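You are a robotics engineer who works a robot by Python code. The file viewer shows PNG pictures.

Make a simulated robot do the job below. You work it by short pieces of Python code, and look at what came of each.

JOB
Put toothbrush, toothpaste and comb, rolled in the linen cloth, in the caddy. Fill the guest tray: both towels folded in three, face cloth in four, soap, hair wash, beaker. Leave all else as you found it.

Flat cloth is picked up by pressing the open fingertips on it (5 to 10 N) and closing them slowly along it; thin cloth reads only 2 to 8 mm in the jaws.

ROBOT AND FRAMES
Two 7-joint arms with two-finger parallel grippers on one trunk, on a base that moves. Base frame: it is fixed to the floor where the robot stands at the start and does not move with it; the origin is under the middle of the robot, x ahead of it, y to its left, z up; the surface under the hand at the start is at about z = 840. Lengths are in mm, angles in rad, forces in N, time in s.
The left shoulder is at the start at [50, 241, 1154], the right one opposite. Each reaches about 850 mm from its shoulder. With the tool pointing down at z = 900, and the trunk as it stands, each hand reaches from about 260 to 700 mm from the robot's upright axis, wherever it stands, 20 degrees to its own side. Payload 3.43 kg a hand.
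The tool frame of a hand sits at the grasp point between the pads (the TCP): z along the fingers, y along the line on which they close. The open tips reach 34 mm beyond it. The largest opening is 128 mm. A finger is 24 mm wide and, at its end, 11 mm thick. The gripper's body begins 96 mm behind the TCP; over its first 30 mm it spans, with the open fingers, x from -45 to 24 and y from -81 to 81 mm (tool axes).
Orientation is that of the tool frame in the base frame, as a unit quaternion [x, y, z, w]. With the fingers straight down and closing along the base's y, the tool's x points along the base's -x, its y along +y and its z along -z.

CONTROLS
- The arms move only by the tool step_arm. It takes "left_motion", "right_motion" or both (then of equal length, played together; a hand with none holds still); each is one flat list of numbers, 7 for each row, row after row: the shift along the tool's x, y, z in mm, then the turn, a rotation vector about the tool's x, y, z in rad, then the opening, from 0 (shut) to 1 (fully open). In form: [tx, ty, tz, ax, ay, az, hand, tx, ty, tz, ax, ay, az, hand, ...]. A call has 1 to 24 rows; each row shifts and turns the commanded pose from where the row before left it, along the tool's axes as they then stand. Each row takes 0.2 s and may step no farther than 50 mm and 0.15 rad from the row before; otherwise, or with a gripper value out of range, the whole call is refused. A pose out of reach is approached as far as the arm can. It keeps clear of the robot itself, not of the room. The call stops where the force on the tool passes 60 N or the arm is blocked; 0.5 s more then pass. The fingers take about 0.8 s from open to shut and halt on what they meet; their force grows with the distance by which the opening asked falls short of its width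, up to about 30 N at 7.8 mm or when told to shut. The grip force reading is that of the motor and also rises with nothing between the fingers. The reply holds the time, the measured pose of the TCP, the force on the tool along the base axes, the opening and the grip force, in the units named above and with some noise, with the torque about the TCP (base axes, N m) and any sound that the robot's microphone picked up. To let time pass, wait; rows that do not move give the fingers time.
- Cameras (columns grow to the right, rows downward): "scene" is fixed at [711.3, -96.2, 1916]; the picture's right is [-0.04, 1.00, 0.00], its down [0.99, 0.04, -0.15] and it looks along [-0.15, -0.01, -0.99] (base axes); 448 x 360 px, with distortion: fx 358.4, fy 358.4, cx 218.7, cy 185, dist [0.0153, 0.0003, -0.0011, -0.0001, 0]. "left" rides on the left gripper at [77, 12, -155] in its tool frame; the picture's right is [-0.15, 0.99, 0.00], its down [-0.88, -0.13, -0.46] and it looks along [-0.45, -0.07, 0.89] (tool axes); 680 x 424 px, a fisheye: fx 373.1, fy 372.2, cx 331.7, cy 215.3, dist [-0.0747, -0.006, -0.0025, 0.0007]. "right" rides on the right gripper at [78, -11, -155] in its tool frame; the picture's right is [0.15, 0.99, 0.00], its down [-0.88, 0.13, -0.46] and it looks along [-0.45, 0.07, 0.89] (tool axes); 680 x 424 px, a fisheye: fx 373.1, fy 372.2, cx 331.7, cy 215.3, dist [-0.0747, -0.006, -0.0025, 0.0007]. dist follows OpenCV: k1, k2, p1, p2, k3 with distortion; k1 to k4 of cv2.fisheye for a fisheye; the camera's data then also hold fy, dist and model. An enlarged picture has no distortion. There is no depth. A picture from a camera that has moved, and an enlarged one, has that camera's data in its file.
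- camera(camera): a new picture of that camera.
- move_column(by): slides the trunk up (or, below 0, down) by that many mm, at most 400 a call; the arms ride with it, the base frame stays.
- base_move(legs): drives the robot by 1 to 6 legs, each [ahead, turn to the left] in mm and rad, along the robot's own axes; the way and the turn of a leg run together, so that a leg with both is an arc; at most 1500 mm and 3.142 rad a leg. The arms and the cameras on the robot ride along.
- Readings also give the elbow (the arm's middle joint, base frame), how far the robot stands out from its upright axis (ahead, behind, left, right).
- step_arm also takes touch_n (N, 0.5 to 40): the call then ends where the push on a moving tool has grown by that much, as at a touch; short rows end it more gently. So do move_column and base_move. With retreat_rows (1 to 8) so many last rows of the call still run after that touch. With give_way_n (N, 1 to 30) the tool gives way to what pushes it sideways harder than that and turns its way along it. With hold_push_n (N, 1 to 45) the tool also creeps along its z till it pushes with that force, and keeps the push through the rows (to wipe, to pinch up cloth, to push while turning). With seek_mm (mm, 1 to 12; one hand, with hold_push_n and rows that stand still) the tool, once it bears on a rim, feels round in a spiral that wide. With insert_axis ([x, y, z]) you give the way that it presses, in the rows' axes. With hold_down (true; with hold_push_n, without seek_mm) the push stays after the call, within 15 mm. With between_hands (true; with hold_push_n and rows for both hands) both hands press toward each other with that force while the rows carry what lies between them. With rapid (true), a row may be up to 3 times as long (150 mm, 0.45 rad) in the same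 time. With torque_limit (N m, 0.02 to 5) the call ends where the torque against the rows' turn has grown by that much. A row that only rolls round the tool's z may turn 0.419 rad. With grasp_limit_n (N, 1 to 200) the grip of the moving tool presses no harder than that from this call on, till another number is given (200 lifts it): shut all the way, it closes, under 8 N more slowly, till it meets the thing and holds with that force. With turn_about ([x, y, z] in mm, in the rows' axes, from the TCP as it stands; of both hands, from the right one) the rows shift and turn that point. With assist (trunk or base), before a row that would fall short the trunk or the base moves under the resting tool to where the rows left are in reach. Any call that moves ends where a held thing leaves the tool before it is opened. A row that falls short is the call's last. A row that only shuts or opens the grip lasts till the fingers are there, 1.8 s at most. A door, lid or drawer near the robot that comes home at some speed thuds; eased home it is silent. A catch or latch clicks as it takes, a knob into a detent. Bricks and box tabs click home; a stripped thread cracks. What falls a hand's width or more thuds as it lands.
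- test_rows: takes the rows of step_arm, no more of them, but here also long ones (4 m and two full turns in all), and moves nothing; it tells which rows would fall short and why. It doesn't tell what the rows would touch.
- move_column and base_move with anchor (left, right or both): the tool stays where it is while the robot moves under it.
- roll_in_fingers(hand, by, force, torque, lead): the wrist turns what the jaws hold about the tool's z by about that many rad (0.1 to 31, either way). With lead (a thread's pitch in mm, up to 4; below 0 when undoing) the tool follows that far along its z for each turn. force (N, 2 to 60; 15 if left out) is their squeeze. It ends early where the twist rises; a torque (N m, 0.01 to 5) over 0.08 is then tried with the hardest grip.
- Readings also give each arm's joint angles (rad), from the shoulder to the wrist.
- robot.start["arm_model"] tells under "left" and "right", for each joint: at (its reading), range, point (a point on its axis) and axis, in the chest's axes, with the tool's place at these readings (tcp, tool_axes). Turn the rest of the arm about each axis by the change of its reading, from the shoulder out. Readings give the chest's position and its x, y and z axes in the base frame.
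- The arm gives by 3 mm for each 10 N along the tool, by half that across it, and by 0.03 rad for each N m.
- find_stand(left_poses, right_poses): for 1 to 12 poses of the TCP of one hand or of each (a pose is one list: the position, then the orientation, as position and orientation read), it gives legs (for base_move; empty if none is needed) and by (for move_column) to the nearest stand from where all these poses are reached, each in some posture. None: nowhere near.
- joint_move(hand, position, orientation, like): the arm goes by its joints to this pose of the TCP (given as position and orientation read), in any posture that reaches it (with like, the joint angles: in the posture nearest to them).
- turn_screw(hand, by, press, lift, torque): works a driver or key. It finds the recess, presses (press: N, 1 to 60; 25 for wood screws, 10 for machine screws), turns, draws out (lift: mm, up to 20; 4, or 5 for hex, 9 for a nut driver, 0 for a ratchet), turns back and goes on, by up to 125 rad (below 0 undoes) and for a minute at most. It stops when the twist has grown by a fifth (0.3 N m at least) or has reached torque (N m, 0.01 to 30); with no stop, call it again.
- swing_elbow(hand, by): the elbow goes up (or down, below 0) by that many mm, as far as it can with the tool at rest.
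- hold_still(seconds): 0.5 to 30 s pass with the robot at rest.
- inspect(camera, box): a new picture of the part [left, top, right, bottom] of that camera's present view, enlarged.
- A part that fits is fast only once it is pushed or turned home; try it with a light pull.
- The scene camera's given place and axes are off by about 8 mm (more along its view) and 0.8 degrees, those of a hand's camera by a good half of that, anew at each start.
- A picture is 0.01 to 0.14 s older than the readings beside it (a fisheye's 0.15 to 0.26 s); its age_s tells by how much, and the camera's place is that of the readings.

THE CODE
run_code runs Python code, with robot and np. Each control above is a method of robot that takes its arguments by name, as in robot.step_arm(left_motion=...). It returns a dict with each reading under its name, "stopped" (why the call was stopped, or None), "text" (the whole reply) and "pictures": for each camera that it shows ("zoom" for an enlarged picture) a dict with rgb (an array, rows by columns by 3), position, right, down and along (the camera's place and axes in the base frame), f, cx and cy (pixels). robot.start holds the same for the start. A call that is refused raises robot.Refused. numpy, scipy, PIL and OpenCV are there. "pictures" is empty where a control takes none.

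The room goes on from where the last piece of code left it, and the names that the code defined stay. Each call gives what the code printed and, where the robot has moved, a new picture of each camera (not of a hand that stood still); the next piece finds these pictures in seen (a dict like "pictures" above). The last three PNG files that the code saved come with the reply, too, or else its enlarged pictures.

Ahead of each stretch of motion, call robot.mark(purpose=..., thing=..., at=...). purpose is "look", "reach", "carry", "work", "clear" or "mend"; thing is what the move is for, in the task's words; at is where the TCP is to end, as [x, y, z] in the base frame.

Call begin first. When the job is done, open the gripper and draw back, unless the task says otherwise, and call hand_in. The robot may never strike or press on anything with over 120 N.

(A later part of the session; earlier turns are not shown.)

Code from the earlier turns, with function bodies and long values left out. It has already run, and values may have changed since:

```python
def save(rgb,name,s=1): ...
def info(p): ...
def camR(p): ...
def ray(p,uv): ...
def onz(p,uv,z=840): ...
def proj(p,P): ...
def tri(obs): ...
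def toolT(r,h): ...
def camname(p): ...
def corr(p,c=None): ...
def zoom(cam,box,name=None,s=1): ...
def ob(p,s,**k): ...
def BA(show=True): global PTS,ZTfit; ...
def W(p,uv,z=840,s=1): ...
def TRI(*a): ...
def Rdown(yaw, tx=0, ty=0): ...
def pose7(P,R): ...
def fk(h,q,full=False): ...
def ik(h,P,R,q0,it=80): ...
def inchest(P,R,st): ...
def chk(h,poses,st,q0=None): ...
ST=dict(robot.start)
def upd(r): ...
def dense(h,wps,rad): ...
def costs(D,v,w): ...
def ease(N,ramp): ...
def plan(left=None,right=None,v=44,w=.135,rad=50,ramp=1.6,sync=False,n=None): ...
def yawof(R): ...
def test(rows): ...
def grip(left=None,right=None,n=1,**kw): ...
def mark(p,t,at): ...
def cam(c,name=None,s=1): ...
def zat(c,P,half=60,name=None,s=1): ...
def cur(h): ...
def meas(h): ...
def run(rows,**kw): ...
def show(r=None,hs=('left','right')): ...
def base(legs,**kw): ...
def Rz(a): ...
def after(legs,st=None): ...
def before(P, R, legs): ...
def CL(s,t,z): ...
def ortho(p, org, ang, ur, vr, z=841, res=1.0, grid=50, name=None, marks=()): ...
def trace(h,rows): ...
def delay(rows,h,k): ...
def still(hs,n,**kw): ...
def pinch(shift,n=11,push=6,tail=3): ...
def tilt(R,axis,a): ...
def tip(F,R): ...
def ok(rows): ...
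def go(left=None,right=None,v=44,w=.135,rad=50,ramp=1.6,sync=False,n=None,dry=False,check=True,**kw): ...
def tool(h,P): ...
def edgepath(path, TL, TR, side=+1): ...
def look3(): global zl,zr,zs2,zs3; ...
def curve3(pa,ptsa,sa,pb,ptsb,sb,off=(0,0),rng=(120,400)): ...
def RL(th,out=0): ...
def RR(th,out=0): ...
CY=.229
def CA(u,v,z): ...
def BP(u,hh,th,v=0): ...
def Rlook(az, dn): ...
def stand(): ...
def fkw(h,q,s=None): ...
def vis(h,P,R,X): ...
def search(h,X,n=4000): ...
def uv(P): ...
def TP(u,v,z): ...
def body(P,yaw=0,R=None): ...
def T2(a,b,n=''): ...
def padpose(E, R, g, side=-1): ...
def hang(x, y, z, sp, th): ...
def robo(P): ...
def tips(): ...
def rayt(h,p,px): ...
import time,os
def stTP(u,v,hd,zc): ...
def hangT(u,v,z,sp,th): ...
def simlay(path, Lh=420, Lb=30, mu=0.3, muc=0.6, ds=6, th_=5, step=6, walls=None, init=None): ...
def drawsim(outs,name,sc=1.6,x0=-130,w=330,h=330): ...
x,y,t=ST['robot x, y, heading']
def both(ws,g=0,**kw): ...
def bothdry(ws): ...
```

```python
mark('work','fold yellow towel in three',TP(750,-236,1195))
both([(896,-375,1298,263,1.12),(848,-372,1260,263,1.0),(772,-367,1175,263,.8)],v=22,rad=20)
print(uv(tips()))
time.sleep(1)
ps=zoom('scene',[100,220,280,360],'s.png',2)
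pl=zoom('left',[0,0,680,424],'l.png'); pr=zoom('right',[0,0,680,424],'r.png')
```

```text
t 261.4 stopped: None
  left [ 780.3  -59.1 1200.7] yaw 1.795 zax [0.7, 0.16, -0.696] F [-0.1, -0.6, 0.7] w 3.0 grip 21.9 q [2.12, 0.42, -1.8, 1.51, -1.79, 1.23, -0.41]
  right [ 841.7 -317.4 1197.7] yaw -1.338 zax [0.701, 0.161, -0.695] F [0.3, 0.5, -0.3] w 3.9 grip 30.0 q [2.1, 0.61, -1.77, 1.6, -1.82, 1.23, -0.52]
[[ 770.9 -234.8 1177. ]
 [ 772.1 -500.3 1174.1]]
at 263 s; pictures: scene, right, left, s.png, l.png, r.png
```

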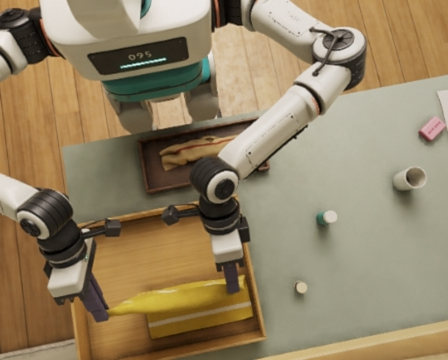

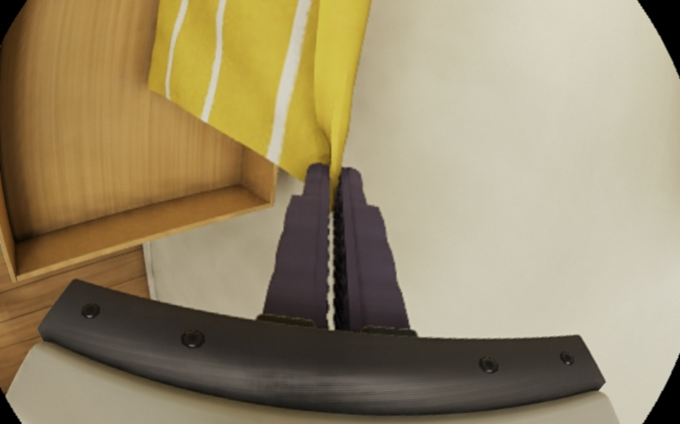

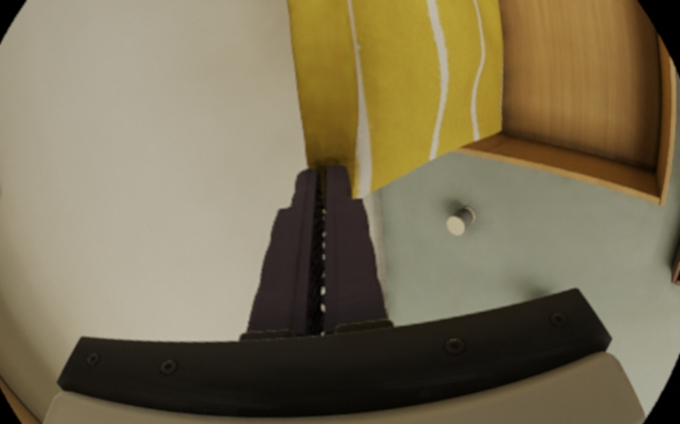

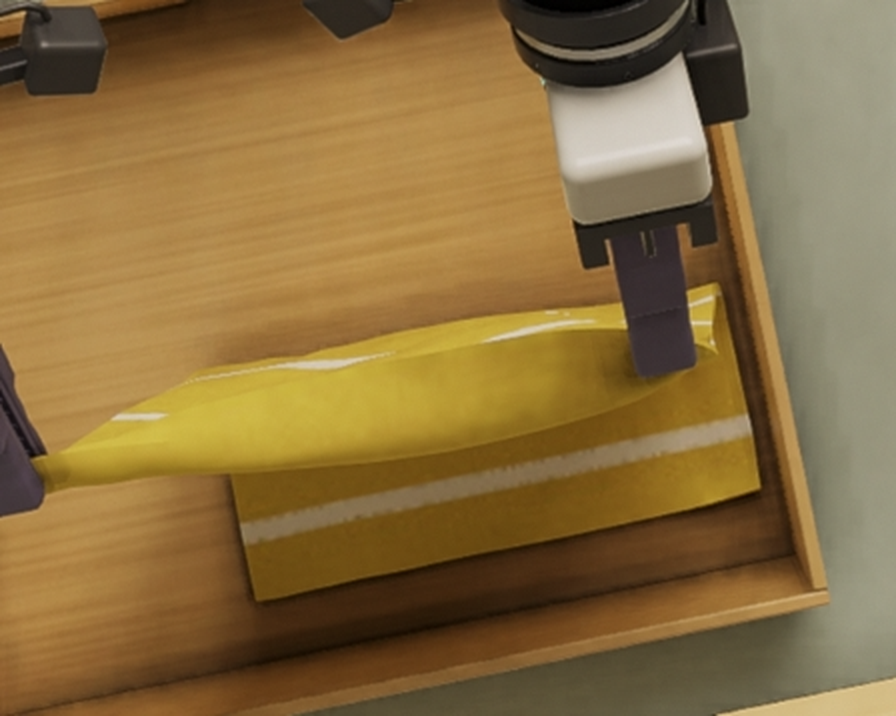

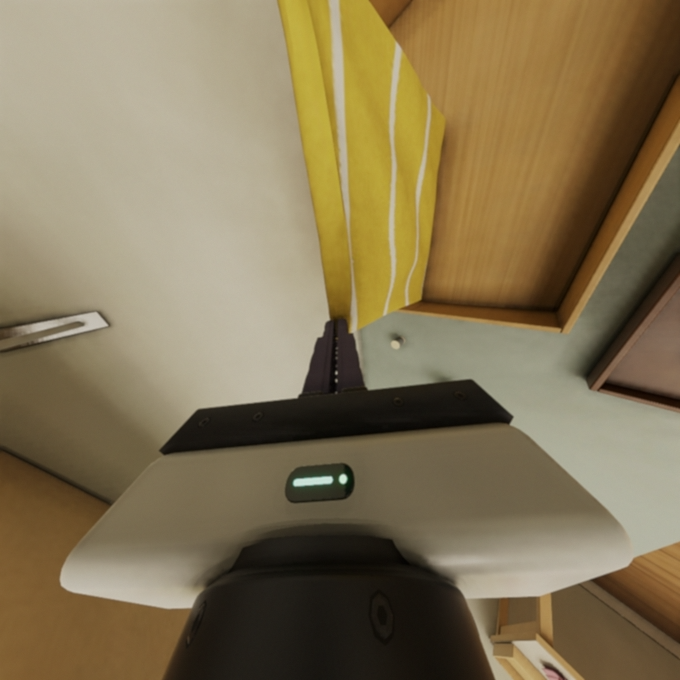

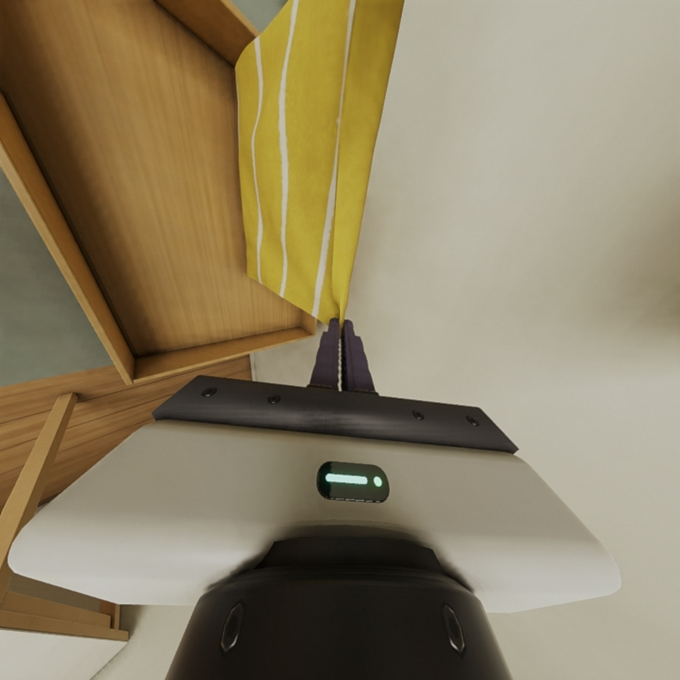

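```python
print(np.round(uv(W(ps,[(257,601),(760,490),(243,534),(750,426),(794,553)],851,2))).tolist())
for l_,r_ in [((423,301),(236,66)),((444,119),(247,274)),((407,304),(257,37)),((429,96),(259,282)),((397,44),(283,297))]:
    Q=TRI((pl,l_,1),(pr,r_,1)); print(np.round(uv(Q[0])),Q[1])
for s_,l_ in [((718,285),(423,301)),((716,296),(407,304))]:
    Q=TRI((ps,s_,2),(pl,l_,1)); print('L',np.round(uv(Q[0])),Q[1])
t0=time.time()
paths=[[(140,457,1.1),(126,451,1.1),(78,413,1),(2,328,.8),(-8,300,.8),(40,245,.85),(150,150,1.0)],
       [(140,457,1.1),(126,451,1.1),(78,413,1),(2,328,.8),(-8,290,.8),(40,235,.85),(150,140,1.0)]]
outs=[simlay(p_,Lh=455,Lb=lb,ds=7,step=8) for p_ in paths for lb in(18,25)]
for o in outs:
    p=o[-1]; k=np.argmin(p[:,0]); print('fold x %.0f  hem x %.0f  len from free end %.0f  loop h %.0f'%(p[k,0],p[-1,0],(len(p)-1-k)*7,p[max(0,k-8):k,1].max()), 'hem at A',o[3][-1].round(), 'bend',o[3][:,0].min().round())
drawsim(outs,'a.png',x0=-50,w=230,sc=1.2); print(time.time()-t0)
```

```text
[[907.0, -484.0, 851.0], [905.0, -192.0, 851.0], [870.0, -486.0, 851.0], [869.0, -190.0, 851.0], [943.0, -180.0, 851.0]]
[[ 789. -185.  858.]] [4.3, 4.3]
[[ 768. -486.  889.]] [0.8, 0.8]
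[[ 780. -207.  964.]] [1.3, 1.3]
[[ 768. -491.  951.]] [0.5, 0.5]
[[ 770. -497. 1039.]] [2.1, 2.1]
L [[ 784. -190.  865.]] [3.6, 3.6]
L [[ 784. -201.  949.]] [1.9, 1.9]
fold x -16  hem x 147  len from free end 168  loop h 20 hem at A [144.   2.] bend 1.0
fold x -6  hem x 140  len from free end 154  loop h 25 hem at A [142.   2.] bend -4.0
fold x -18  hem x 133  len from free end 168  loop h 19 hem at A [144.   2.] bend 1.0
fold x -13  hem x 138  len from free end 161  loop h 25 hem at A [142.   2.] bend -4.0
26.06042504310608
at 263 s; pictures: a.png
```

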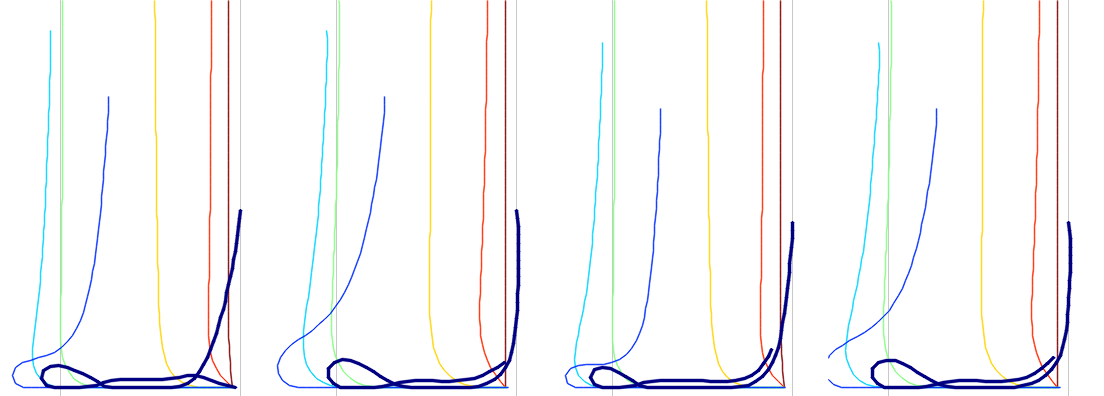

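```python
both([(763,-366,1152,263,.8),(800,-363,1100,263,.85),(887,-357,1000,263,.9)],v=22,rad=20)
print(uv(tips()))
time.sleep(1)
ps=zoom('scene',[100,220,280,360],'s.png',2)
pl=zoom('left',[0,0,680,424],'l.png'); pr=zoom('right',[0,0,680,424],'r.png')
```

```text
t 265.9 stopped: None
  left [ 889.7  -26.  1022.2] yaw 1.806 zax [0.761, 0.177, -0.624] F [1.1, -0.9, -0.8] w 3.0 grip 21.0 q [1.74, 0.27, -1.97, 1.16, -2.15, 0.84, -0.3]
  right [ 948.2 -281.4 1021.4] yaw -1.341 zax [0.763, 0.175, -0.623] F [0.4, -0.8, 0.5] w 4.0 grip 30.4 q [1.71, 0.41, -1.9, 1.23, -2.19, 0.83, -0.38]
[[ 887.1 -227.3 1001. ]
 [ 886.2 -489.4 1000.2]]
at 266 s; pictures: scene, right, left, s.png, l.png, r.png
```

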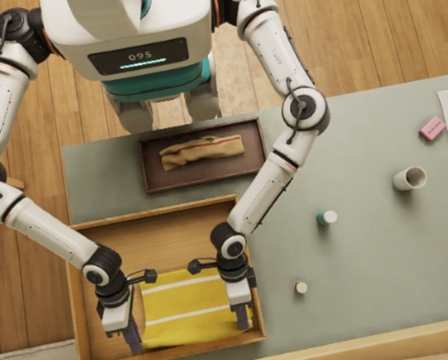

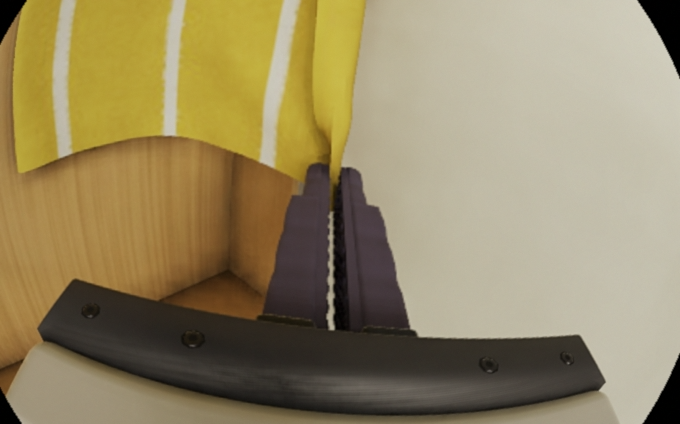

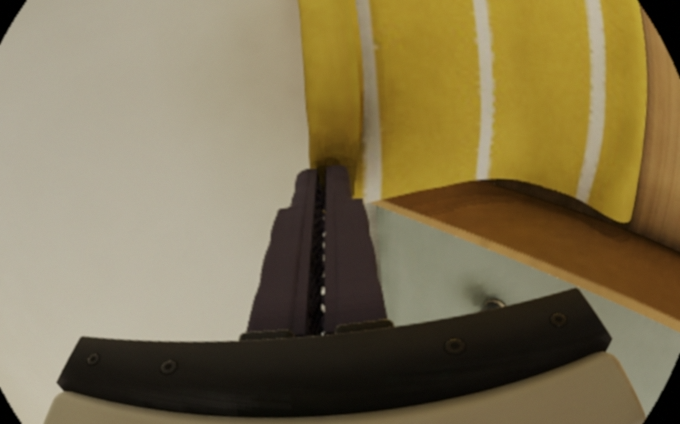

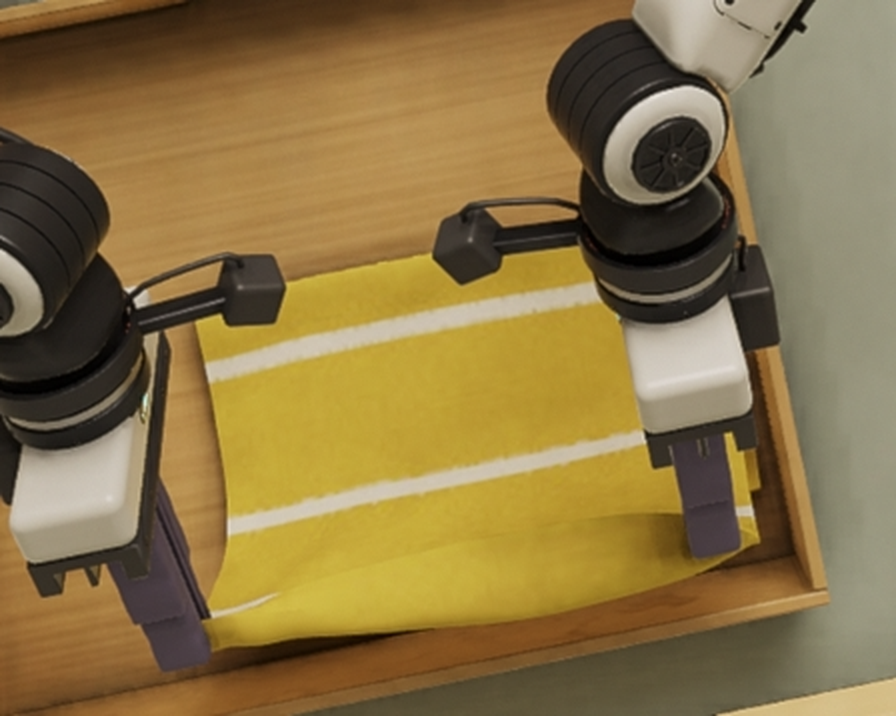

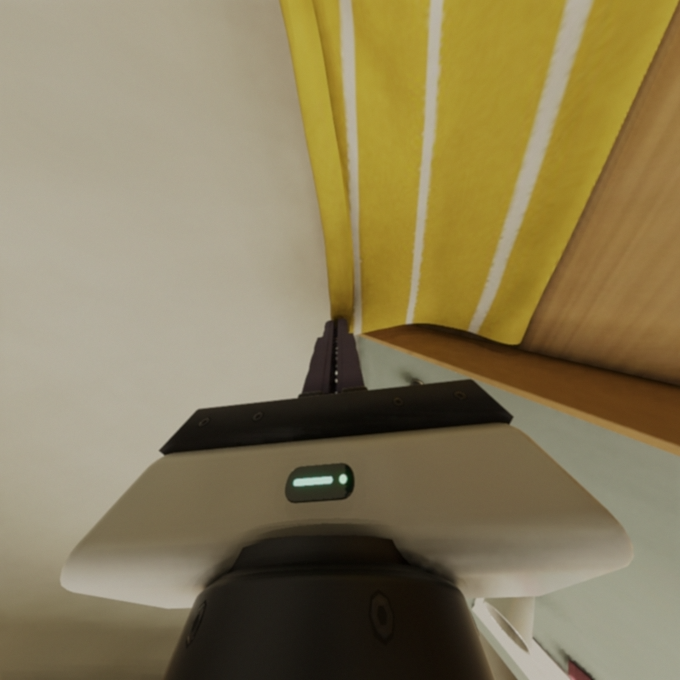

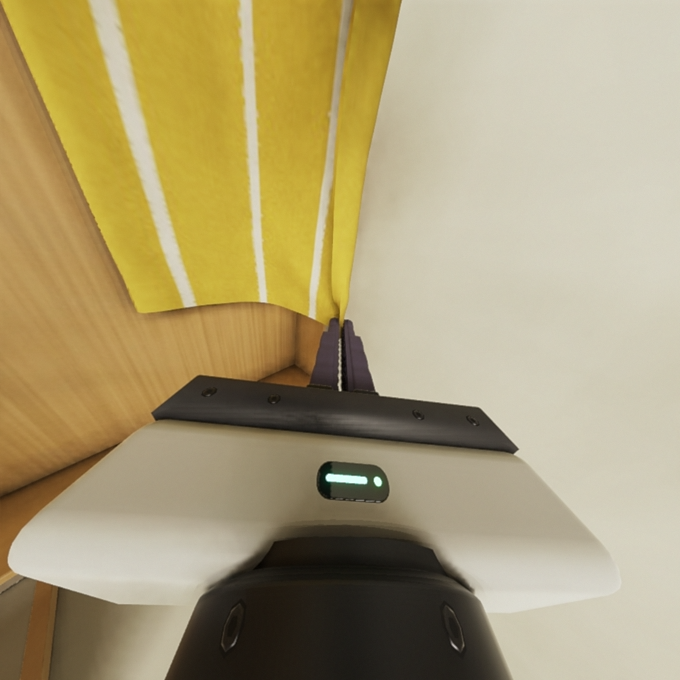

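```python
print(np.round(uv(W(ps,[(196,320),(300,275),(400,258),(575,249),(208,373),(400,325),(595,292)],866,2))).tolist())
print('hem',np.round(uv(W(ps,[(760,490)],851,2))).tolist())
for s_,l_ in [((208,373),(189,306)),((229,526),(263,302)),((197,320),(140,312)),((213,613),(312,317))]:
    Q=TRI((ps,s_,2),(pr,l_,1)); print('R',np.round(uv(Q[0])),Q[1])
print(np.round(uv(W(pl,[(520,345),(600,175),(670,10),(474,331)],866))).tolist())
```

```text
[[746.0, -489.0, 866.0], [733.0, -427.0, 866.0], [735.0, -369.0, 866.0], [750.0, -269.0, 866.0], [777.0, -487.0, 866.0], [772.0, -375.0, 866.0], [776.0, -262.0, 866.0]]
hem [[905.0, -192.0, 851.0]]
R [[ 777. -488.  863.]] [0.3, 0.3]
R [[ 860. -489.  871.]] [0.4, 0.4]
R [[ 741. -477.  909.]] [2.7, 2.7]
R [[ 885. -487.  954.]] [2.3, 2.3]
[[736.0, -192.0, 866.0], [733.0, -330.0, 866.0], [734.0, -394.0, 866.0], [778.0, -198.0, 866.0]]
at 266 s; pictures: none, as the robot has not moved
```

```python
both([(905,-357,1040,263,.98),(912,-358,1076,263,1.02)],v=18,rad=20)
print(uv(tips()))
time.sleep(.5)
ps=zoom('scene',[100,220,280,360],'s.png',2)
pl=zoom('left',[0,0,680,424],'l.png'); pr=zoom('right',[0,0,680,424],'r.png')
```

```text
t 267.6 stopped: None
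  left [ 910.9  -21.5 1092.2] yaw 1.797 zax [0.831, 0.193, -0.522] F [0.3, 0.4, -0.1] w 3.0 grip 21.5 q [1.81, 0.26, -1.94, 1.13, -2.2, 0.83, -0.3]
  right [ 971.8 -276.2 1095.3] yaw -1.350 zax [0.83, 0.193, -0.523] F [-0.4, 0.6, -0.6] w 4.0 grip 29.3 q [1.79, 0.4, -1.88, 1.19, -2.22, 0.81, -0.39]
[[ 911.2 -227.7 1074.5]
 [ 912.7 -489.6 1077.5]]
at 268 s; pictures: scene, right, left, s.png, l.png, r.png
```

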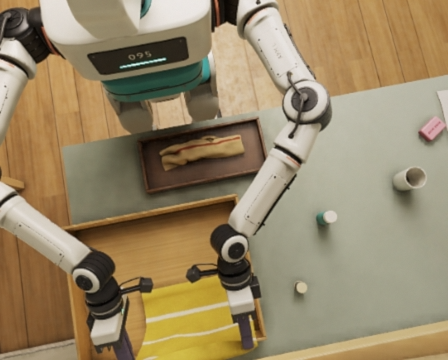

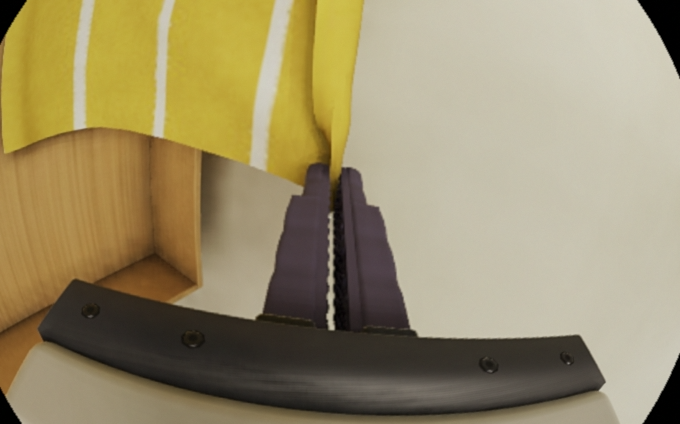

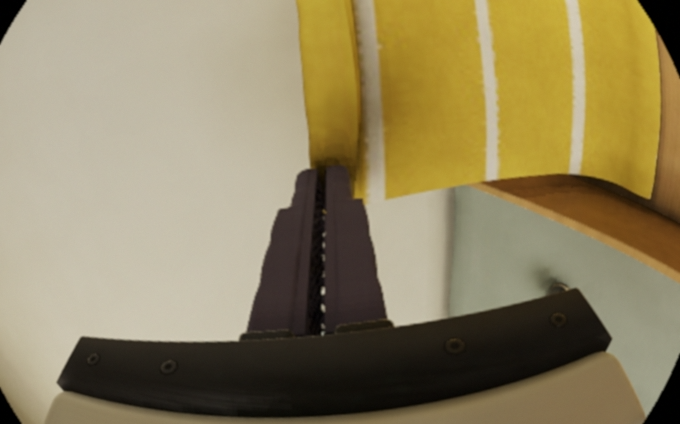

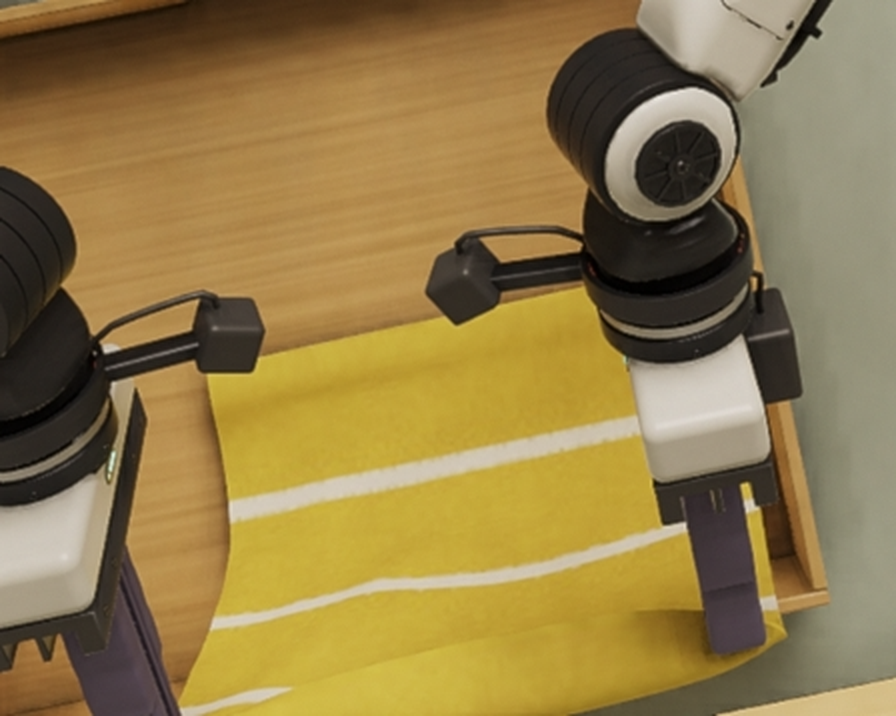

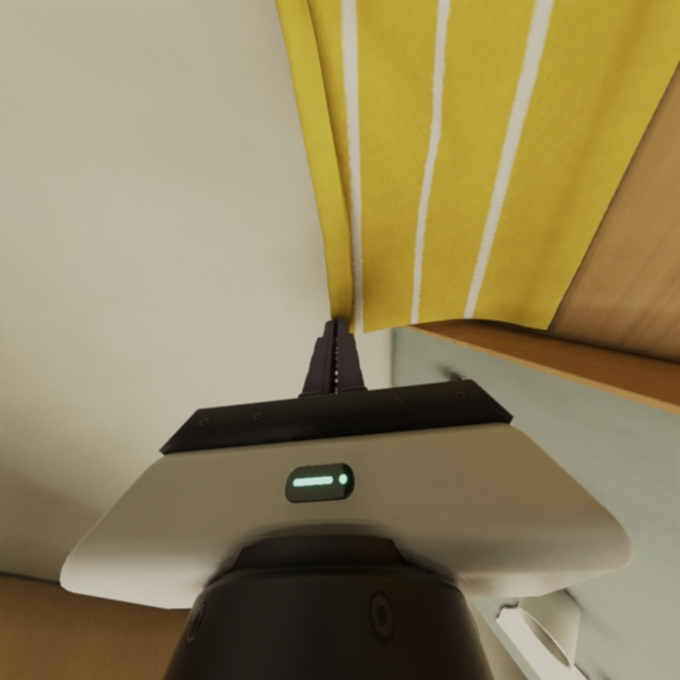

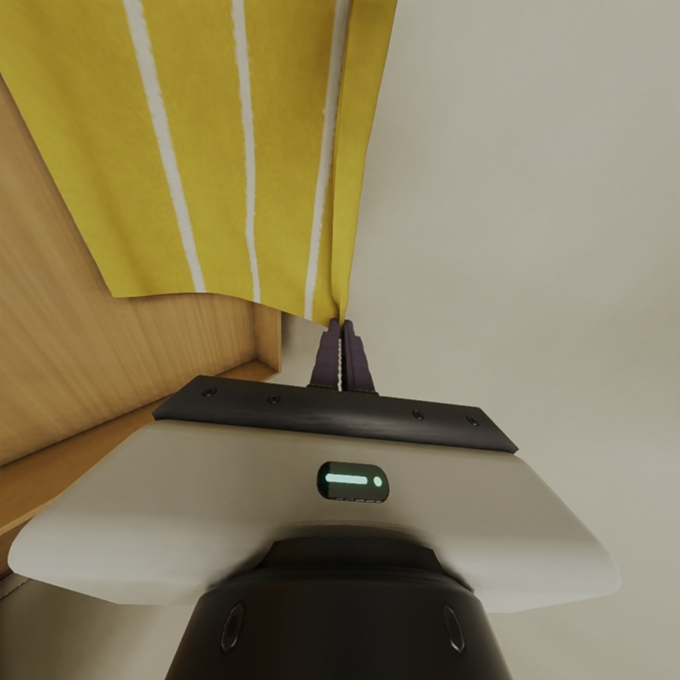

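```python
print(np.round(uv(W(ps,[(207,375),(300,346),(400,325),(575,288)],866,2))).tolist())
for s_,l_ in [((230,511),(200,292)),((212,623),(257,302))]:
    Q=TRI((ps,s_,2),(pr,l_,1)); print('R',np.round(uv(Q[0])),Q[1])
print(np.round(uv(W(pl,[(547,330),(610,200),(679,60)],866))).tolist(),np.round(uv(W(pr,[(114,296),(55,185),(0,75)],866))).tolist())
a1=zoom('left',[520,100,680,260],'a1.png'); a2=zoom('right',[0,80,160,240],'a2.png')
```

```text
[[778.0, -488.0, 866.0], [772.0, -433.0, 866.0], [772.0, -375.0, 866.0], [772.0, -273.0, 866.0]]
R [[ 853. -488.  867.]] [0.8, 0.8]
R [[ 893. -489.  942.]] [0.2, 0.2]
[[771.0, -193.0, 866.0], [772.0, -316.0, 866.0], [772.0, -387.0, 866.0]] [[776.0, -488.0, 866.0], [774.0, -397.0, 866.0], [774.0, -341.0, 866.0]]
at 268 s; pictures: a1.png, a2.png
```

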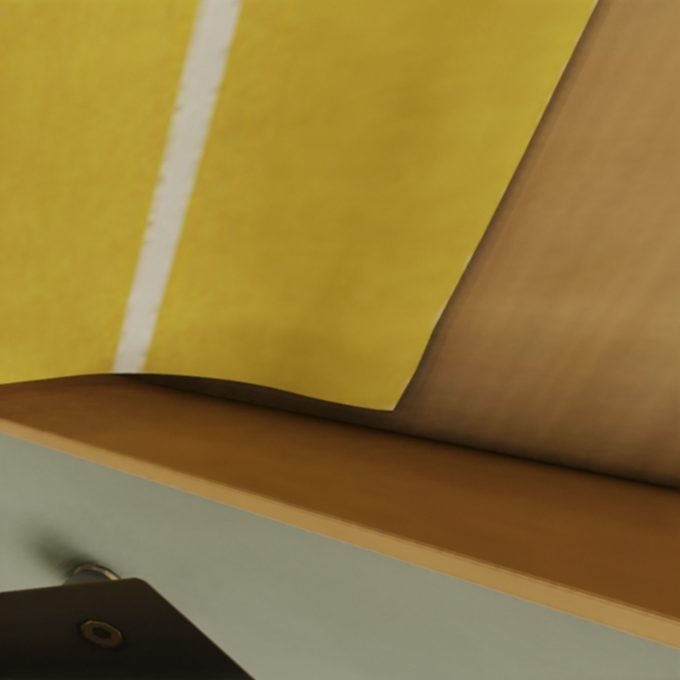

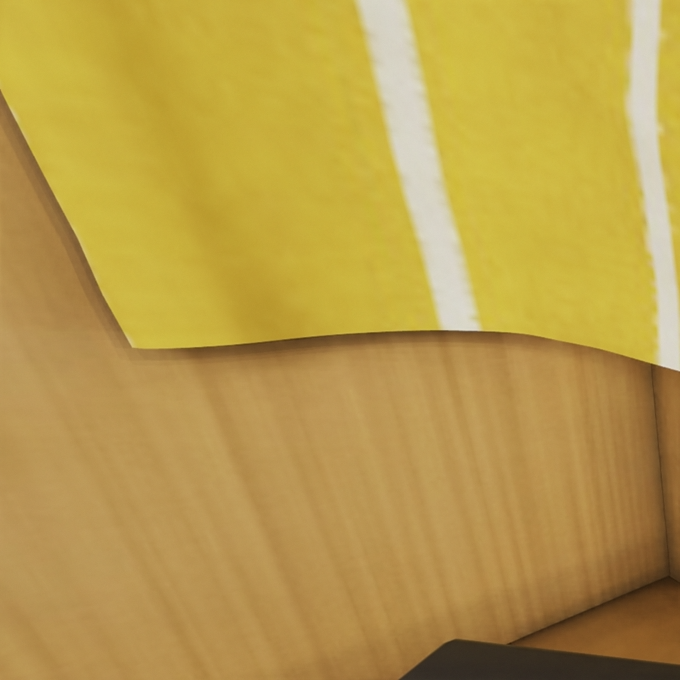

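```python
mark('mend','fold yellow towel in three',TP(870,-226,1050))
both([(850,-362,1140,263,.92),(790,-366,1178,263,.82),(770,-366,1156,263,.8),(802,-363,1113,263,.85),(893,-358,1022,263,.93)],v=24,rad=20)
print(uv(tips()))
time.sleep(.5)
ps=zoom('scene',[100,220,280,360],'s.png',2)
pl=zoom('left',[0,0,680,424]); pr=zoom('right',[0,0,680,424],'r.png')
```

```text
t 272.1 stopped: None
  left [ 894.2  -23.8 1042.1] yaw 1.798 zax [0.78, 0.182, -0.599] F [0.1, -0.6, -0.4] w 3.1 grip 21.8 q [1.77, 0.27, -1.97, 1.16, -2.16, 0.84, -0.3]
  right [ 953.4 -280.1 1042.9] yaw -1.344 zax [0.776, 0.182, -0.604] F [-0.4, 0.6, -0.8] w 4.0 grip 29.8 q [1.75, 0.41, -1.92, 1.23, -2.18, 0.82, -0.38]
[[ 892.7 -226.1 1021.7]
 [ 892.  -489.2 1022.4]]
at 273 s; pictures: scene, right, left, s.png, r.png
```

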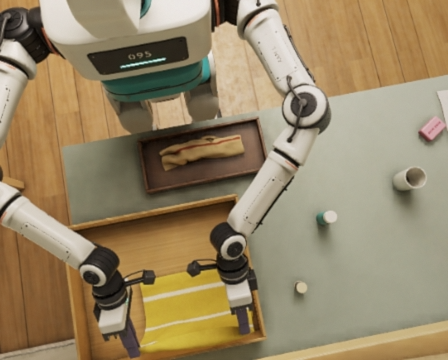

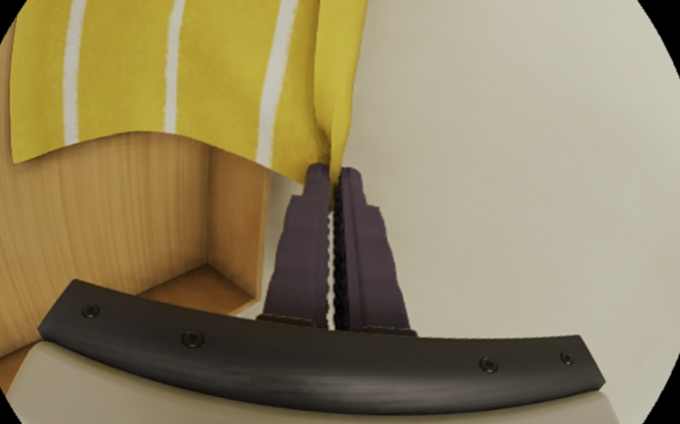

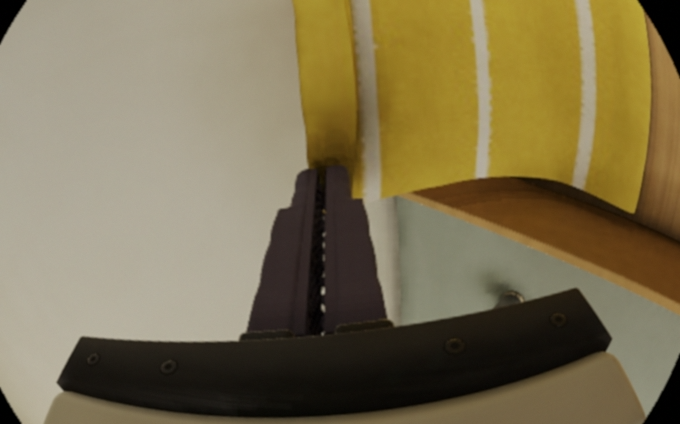

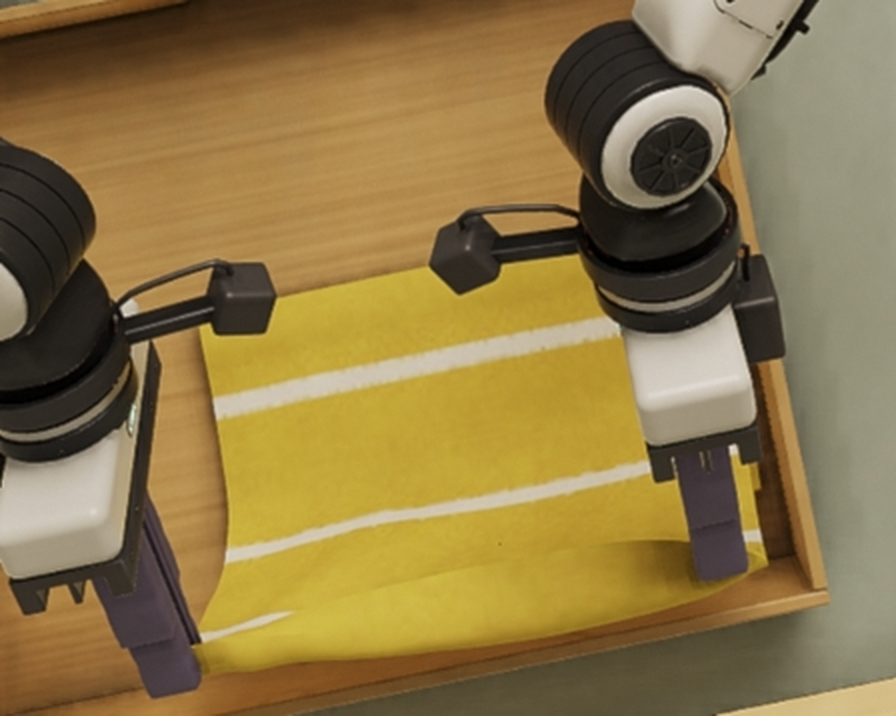

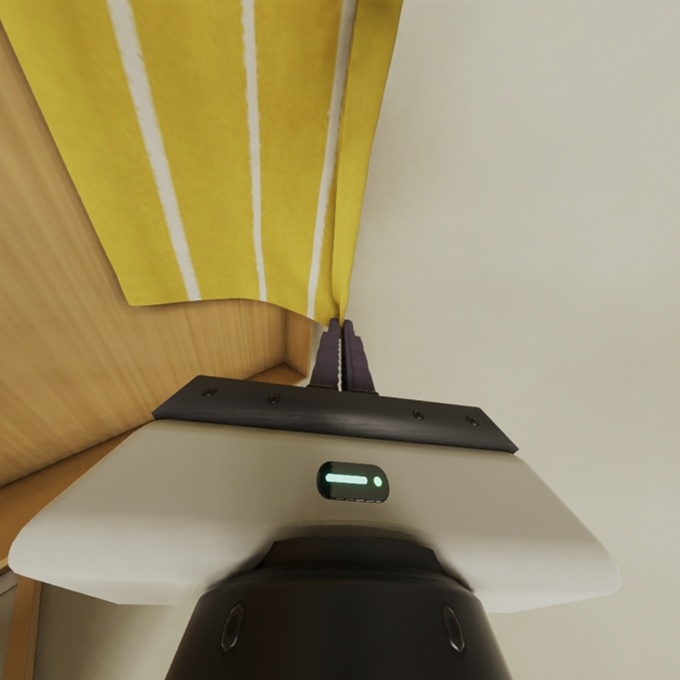

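```python
print(np.round(uv(W(ps,[(276,297),(400,271),(575,255)],863,2))).tolist(),'hem',np.round(uv(W(ps,[(760,490)],851,2))).tolist())
for s_,l_ in [((214,408),(195,300)),((226,556),(263,301))]:
    Q=TRI((ps,s_,2),(pr,l_,1)); print('R',np.round(uv(Q[0])),Q[1])
print(np.round(uv(W(pr,[(131,305),(60,150),(0,22)],863))).tolist())
```

```text
[[743.0, -443.0, 863.0], [743.0, -370.0, 863.0], [754.0, -270.0, 863.0]] hem [[905.0, -192.0, 851.0]]
R [[ 795. -484.  879.]] [0.1, 0.1]
R [[ 872. -489.  890.]] [0.8, 0.8]
[[747.0, -490.0, 863.0], [746.0, -379.0, 863.0], [745.0, -329.0, 863.0]]
at 273 s; pictures: none, as the robot has not moved
```

```python
mark('work','fold yellow towel in three',TP(770,-218,905))
both([(890,-356,992,263,.88),(848,-353,953,263,.72),(800,-350,897,263,.5)],v=18,rad=20)
print(uv(tips()))
time.sleep(.5)
ps=zoom('scene',[100,220,280,360],'s.png',2)
pl=zoom('left',[0,0,680,424],'l.png'); pr=zoom('right',[0,0,680,424],'r.png')
```

```text
t 275.5 stopped: None
  left [811.4 -34.3 926.7] yaw 1.804 zax [0.467, 0.11, -0.877] F [-0.3, 0.6, 0.0] w 3.1 grip 21.8 q [1.65, 0.31, -1.93, 1.2, -1.81, 0.99, -0.53]
  right [ 873.  -290.1  924.8] yaw -1.340 zax [0.469, 0.105, -0.877] F [0.4, -0.2, -0.8] w 3.9 grip 29.6 q [1.64, 0.4, -1.9, 1.23, -1.84, 0.99, -0.59]
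[[ 798.7 -217.6  896.9]
 [ 800.7 -480.8  895. ]]
at 276 s; pictures: scene, right, left, s.png, l.png, r.png
```

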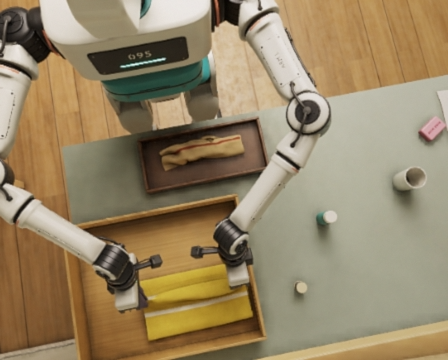

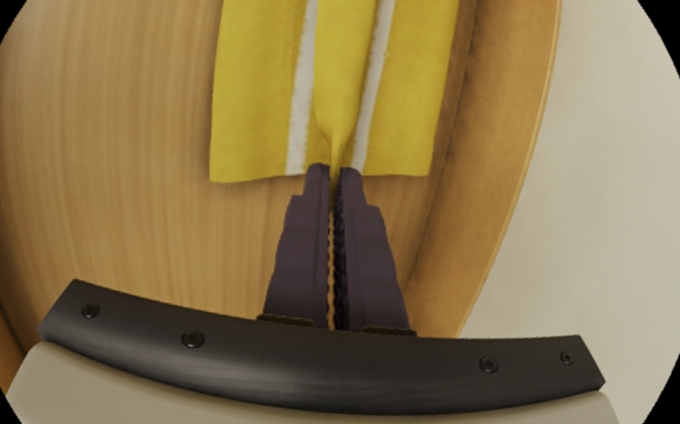

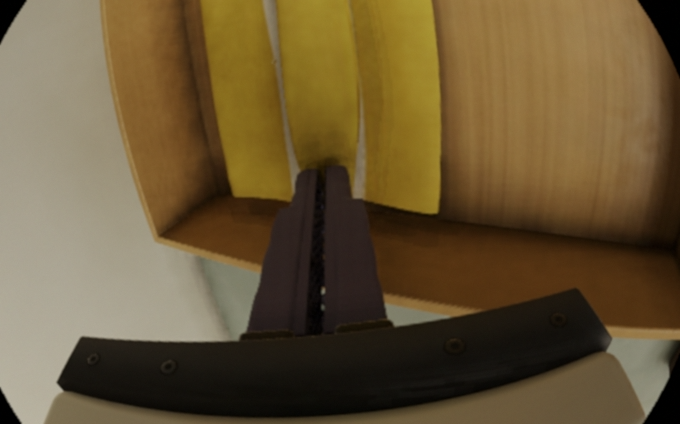

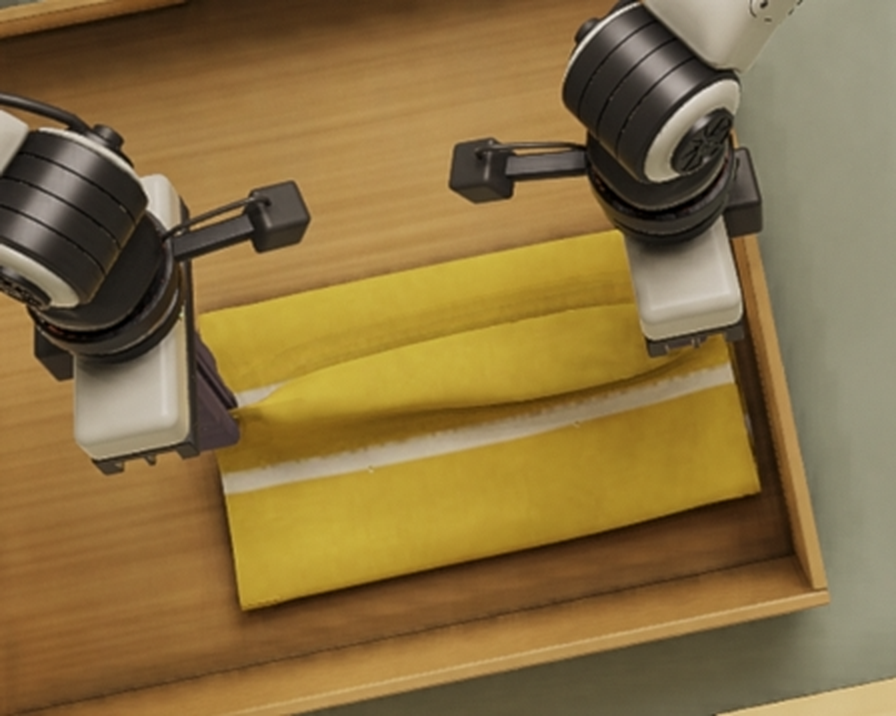

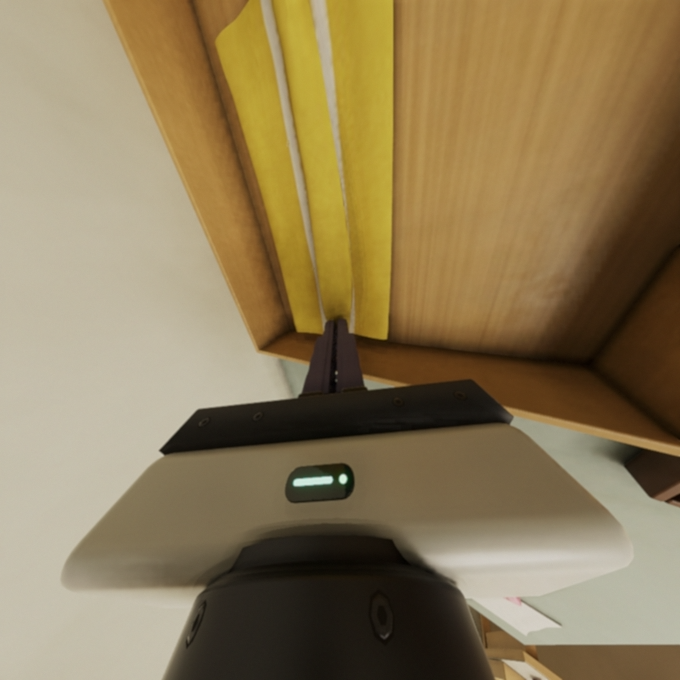

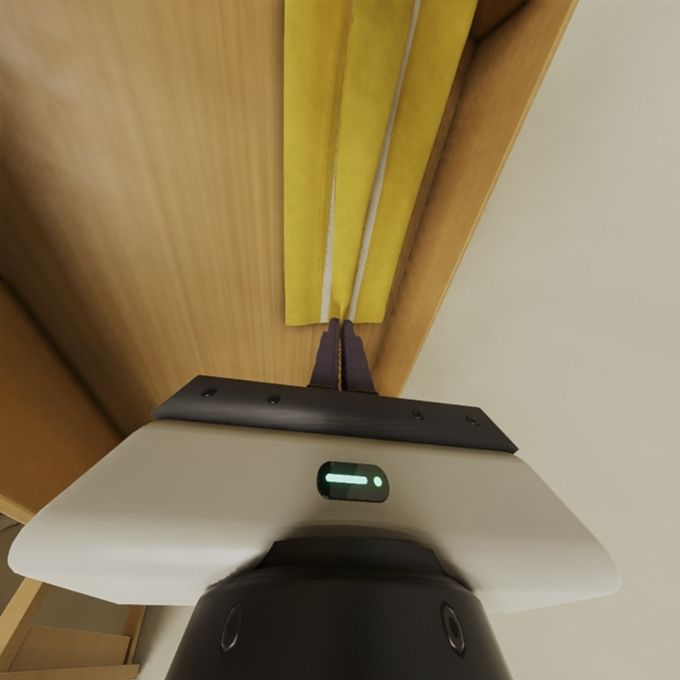

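```python
both([(784,-350,871,263,.27)],v=12)
print(uv(tips()))
ps=zoom('scene',[100,220,280,360],'a.png',2)
H=hangT(772,-350,872,263,.27)
mark('clear','yellow towel',H[0][0])
go(left=[(*H[0],30)],right=[(*H[1],30)],v=3,ramp=0,sync=True)
time.sleep(.5)
a1=zat('left',tips()[0],110,'a1.png'); a2=zat('right',tips()[1],110,'a2.png')
```

```text
t 276.9 stopped: None
  left [802.8 -37.  903. ] yaw 1.800 zax [0.26, 0.059, -0.964] F [-0.4, -0.2, 0.9] w 3.1 grip 21.7 q [1.58, 0.2, -1.85, 0.9, -1.57, 1.15, -0.83]
  right [ 863.  -293.1  903.4] yaw -1.345 zax [0.262, 0.062, -0.963] F [-0.5, 0.4, -0.5] w 3.9 grip 29.8 q [1.57, 0.29, -1.83, 0.95, -1.6, 1.15, -0.87]
[[ 782.5 -218.3  870.2]
 [ 783.1 -481.3  870.7]]
t 277.9 stopped: None
  left [791.8 -39.8 904.9] yaw 1.797 zax [0.264, 0.061, -0.963] F [-0.6, 0.6, 1.4] w 30.0 grip 0.2 q [1.6, 0.24, -1.86, 1.0, -1.59, 1.15, -0.77]
  right [ 851.6 -296.8  903.1] yaw -1.342 zax [0.266, 0.062, -0.962] F [0.8, 0.4, 0.0] w 30.3 grip 0.1 q [1.59, 0.33, -1.84, 1.05, -1.62, 1.14, -0.81]
at 278 s; pictures: scene, right, left, a.png, a1.png, a2.png
```

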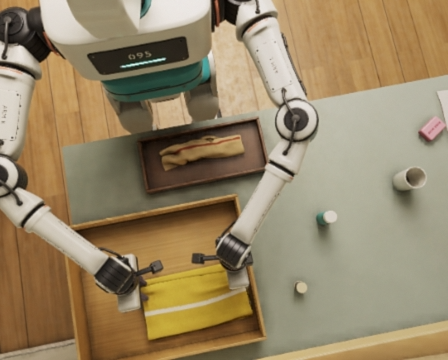

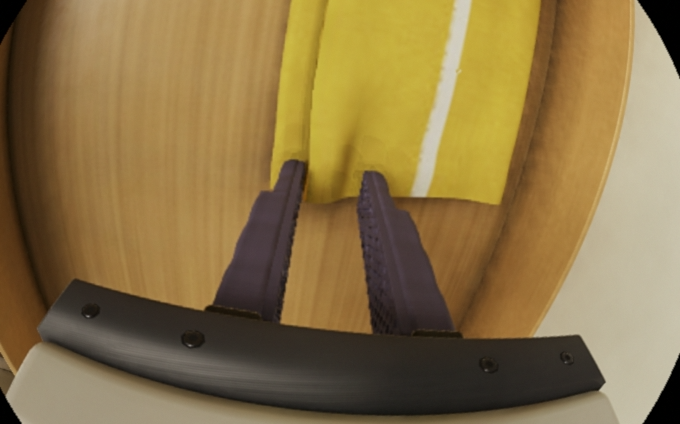

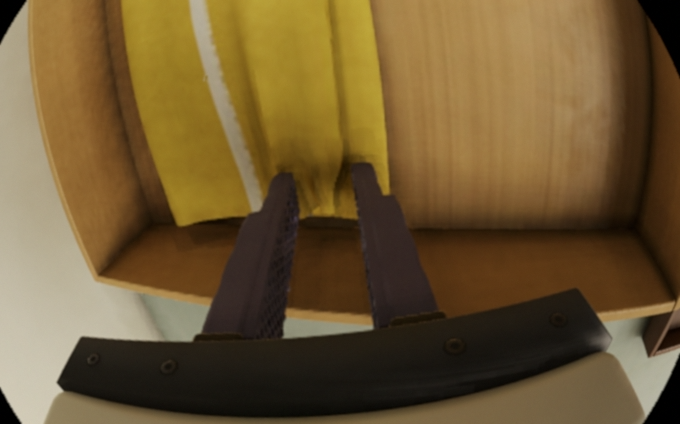

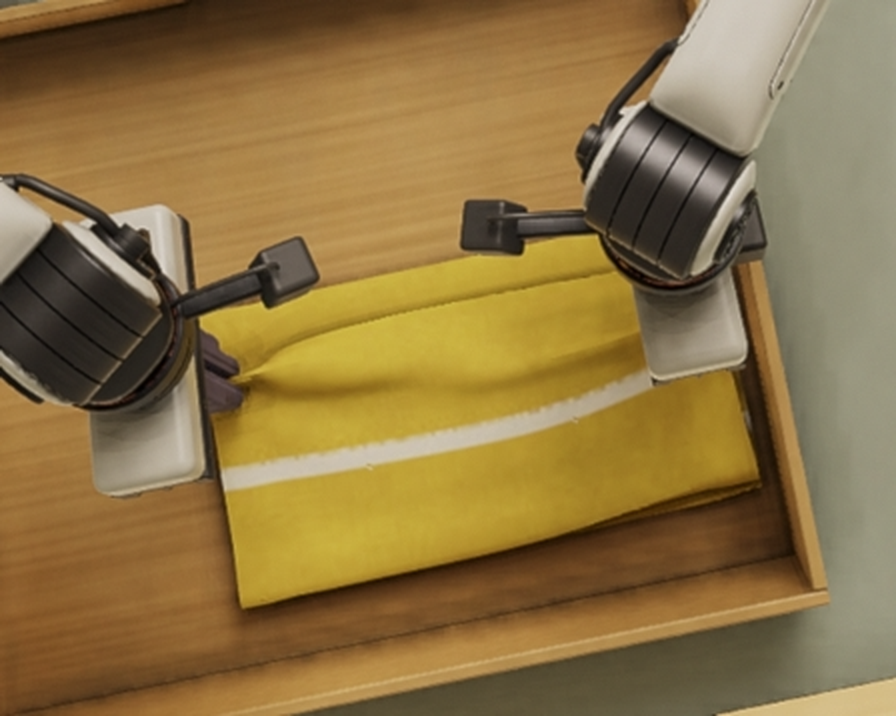

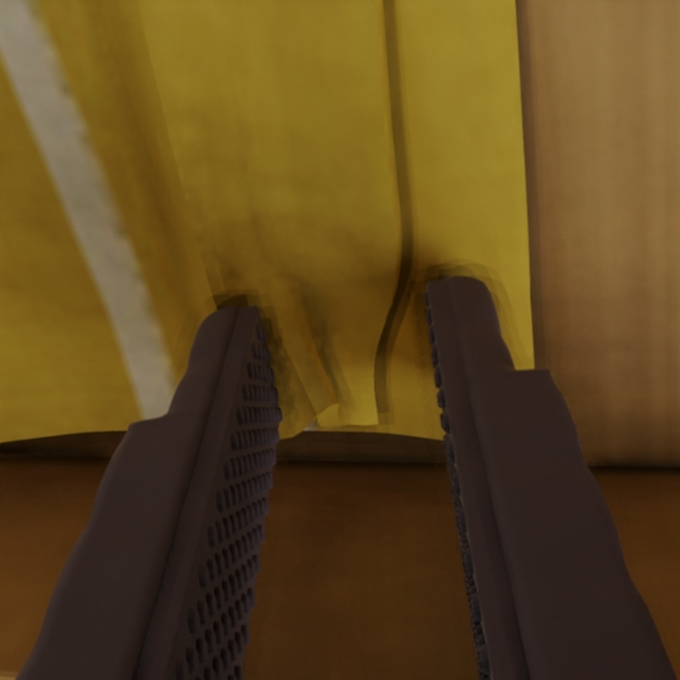

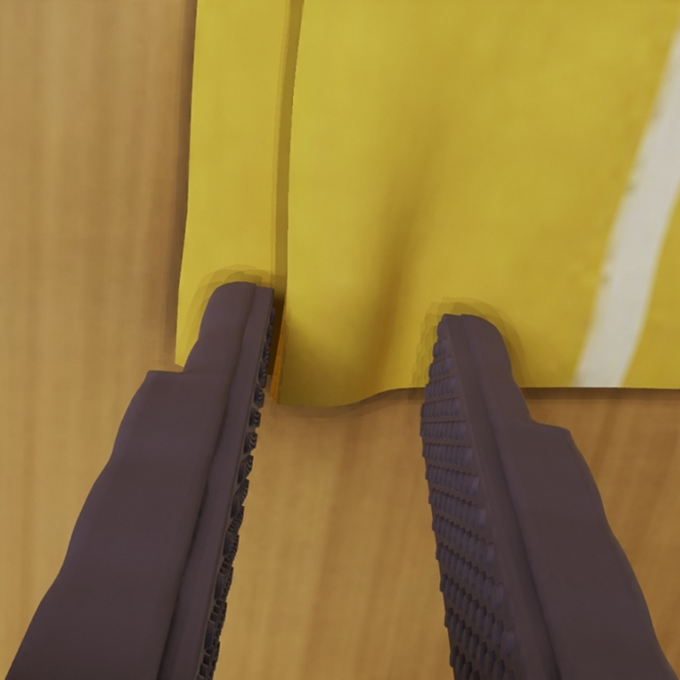

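```python
up=hangT(755,-350,945,263,.27)
Lt=tip(*body([400,30,1030],np.pi/2+.93)); Rt=tip(*body([560,-190,1030],-np.pi/2+.93))
mark('clear','yellow towel',Lt[0])
go(left=[(*up[0],32),(*Lt,34)],right=[(*up[1],32),(*Rt,34)],sync=True)
ps=zoom('scene',[100,220,280,360],'s.png',2)
```

```text
t 280.7 stopped: None
  left [ 570.6 -177.2 1065.5] yaw 2.729 zax [0.002, 0.002, -1.0] F [0.4, 0.3, -0.2] w 33.1 grip 0.0 q [2.01, 0.32, -1.74, 1.74, -1.16, 1.48, 0.72]
  right [ 775.5 -356.7 1065.3] yaw -0.413 zax [-0.002, 0.002, -1.0] F [0.1, -0.6, -0.1] w 34.2 grip 0.1 q [1.85, 0.49, -1.7, 1.2, -1.34, 1.66, -1.8]
at 281 s; pictures: scene, right, left, s.png
```

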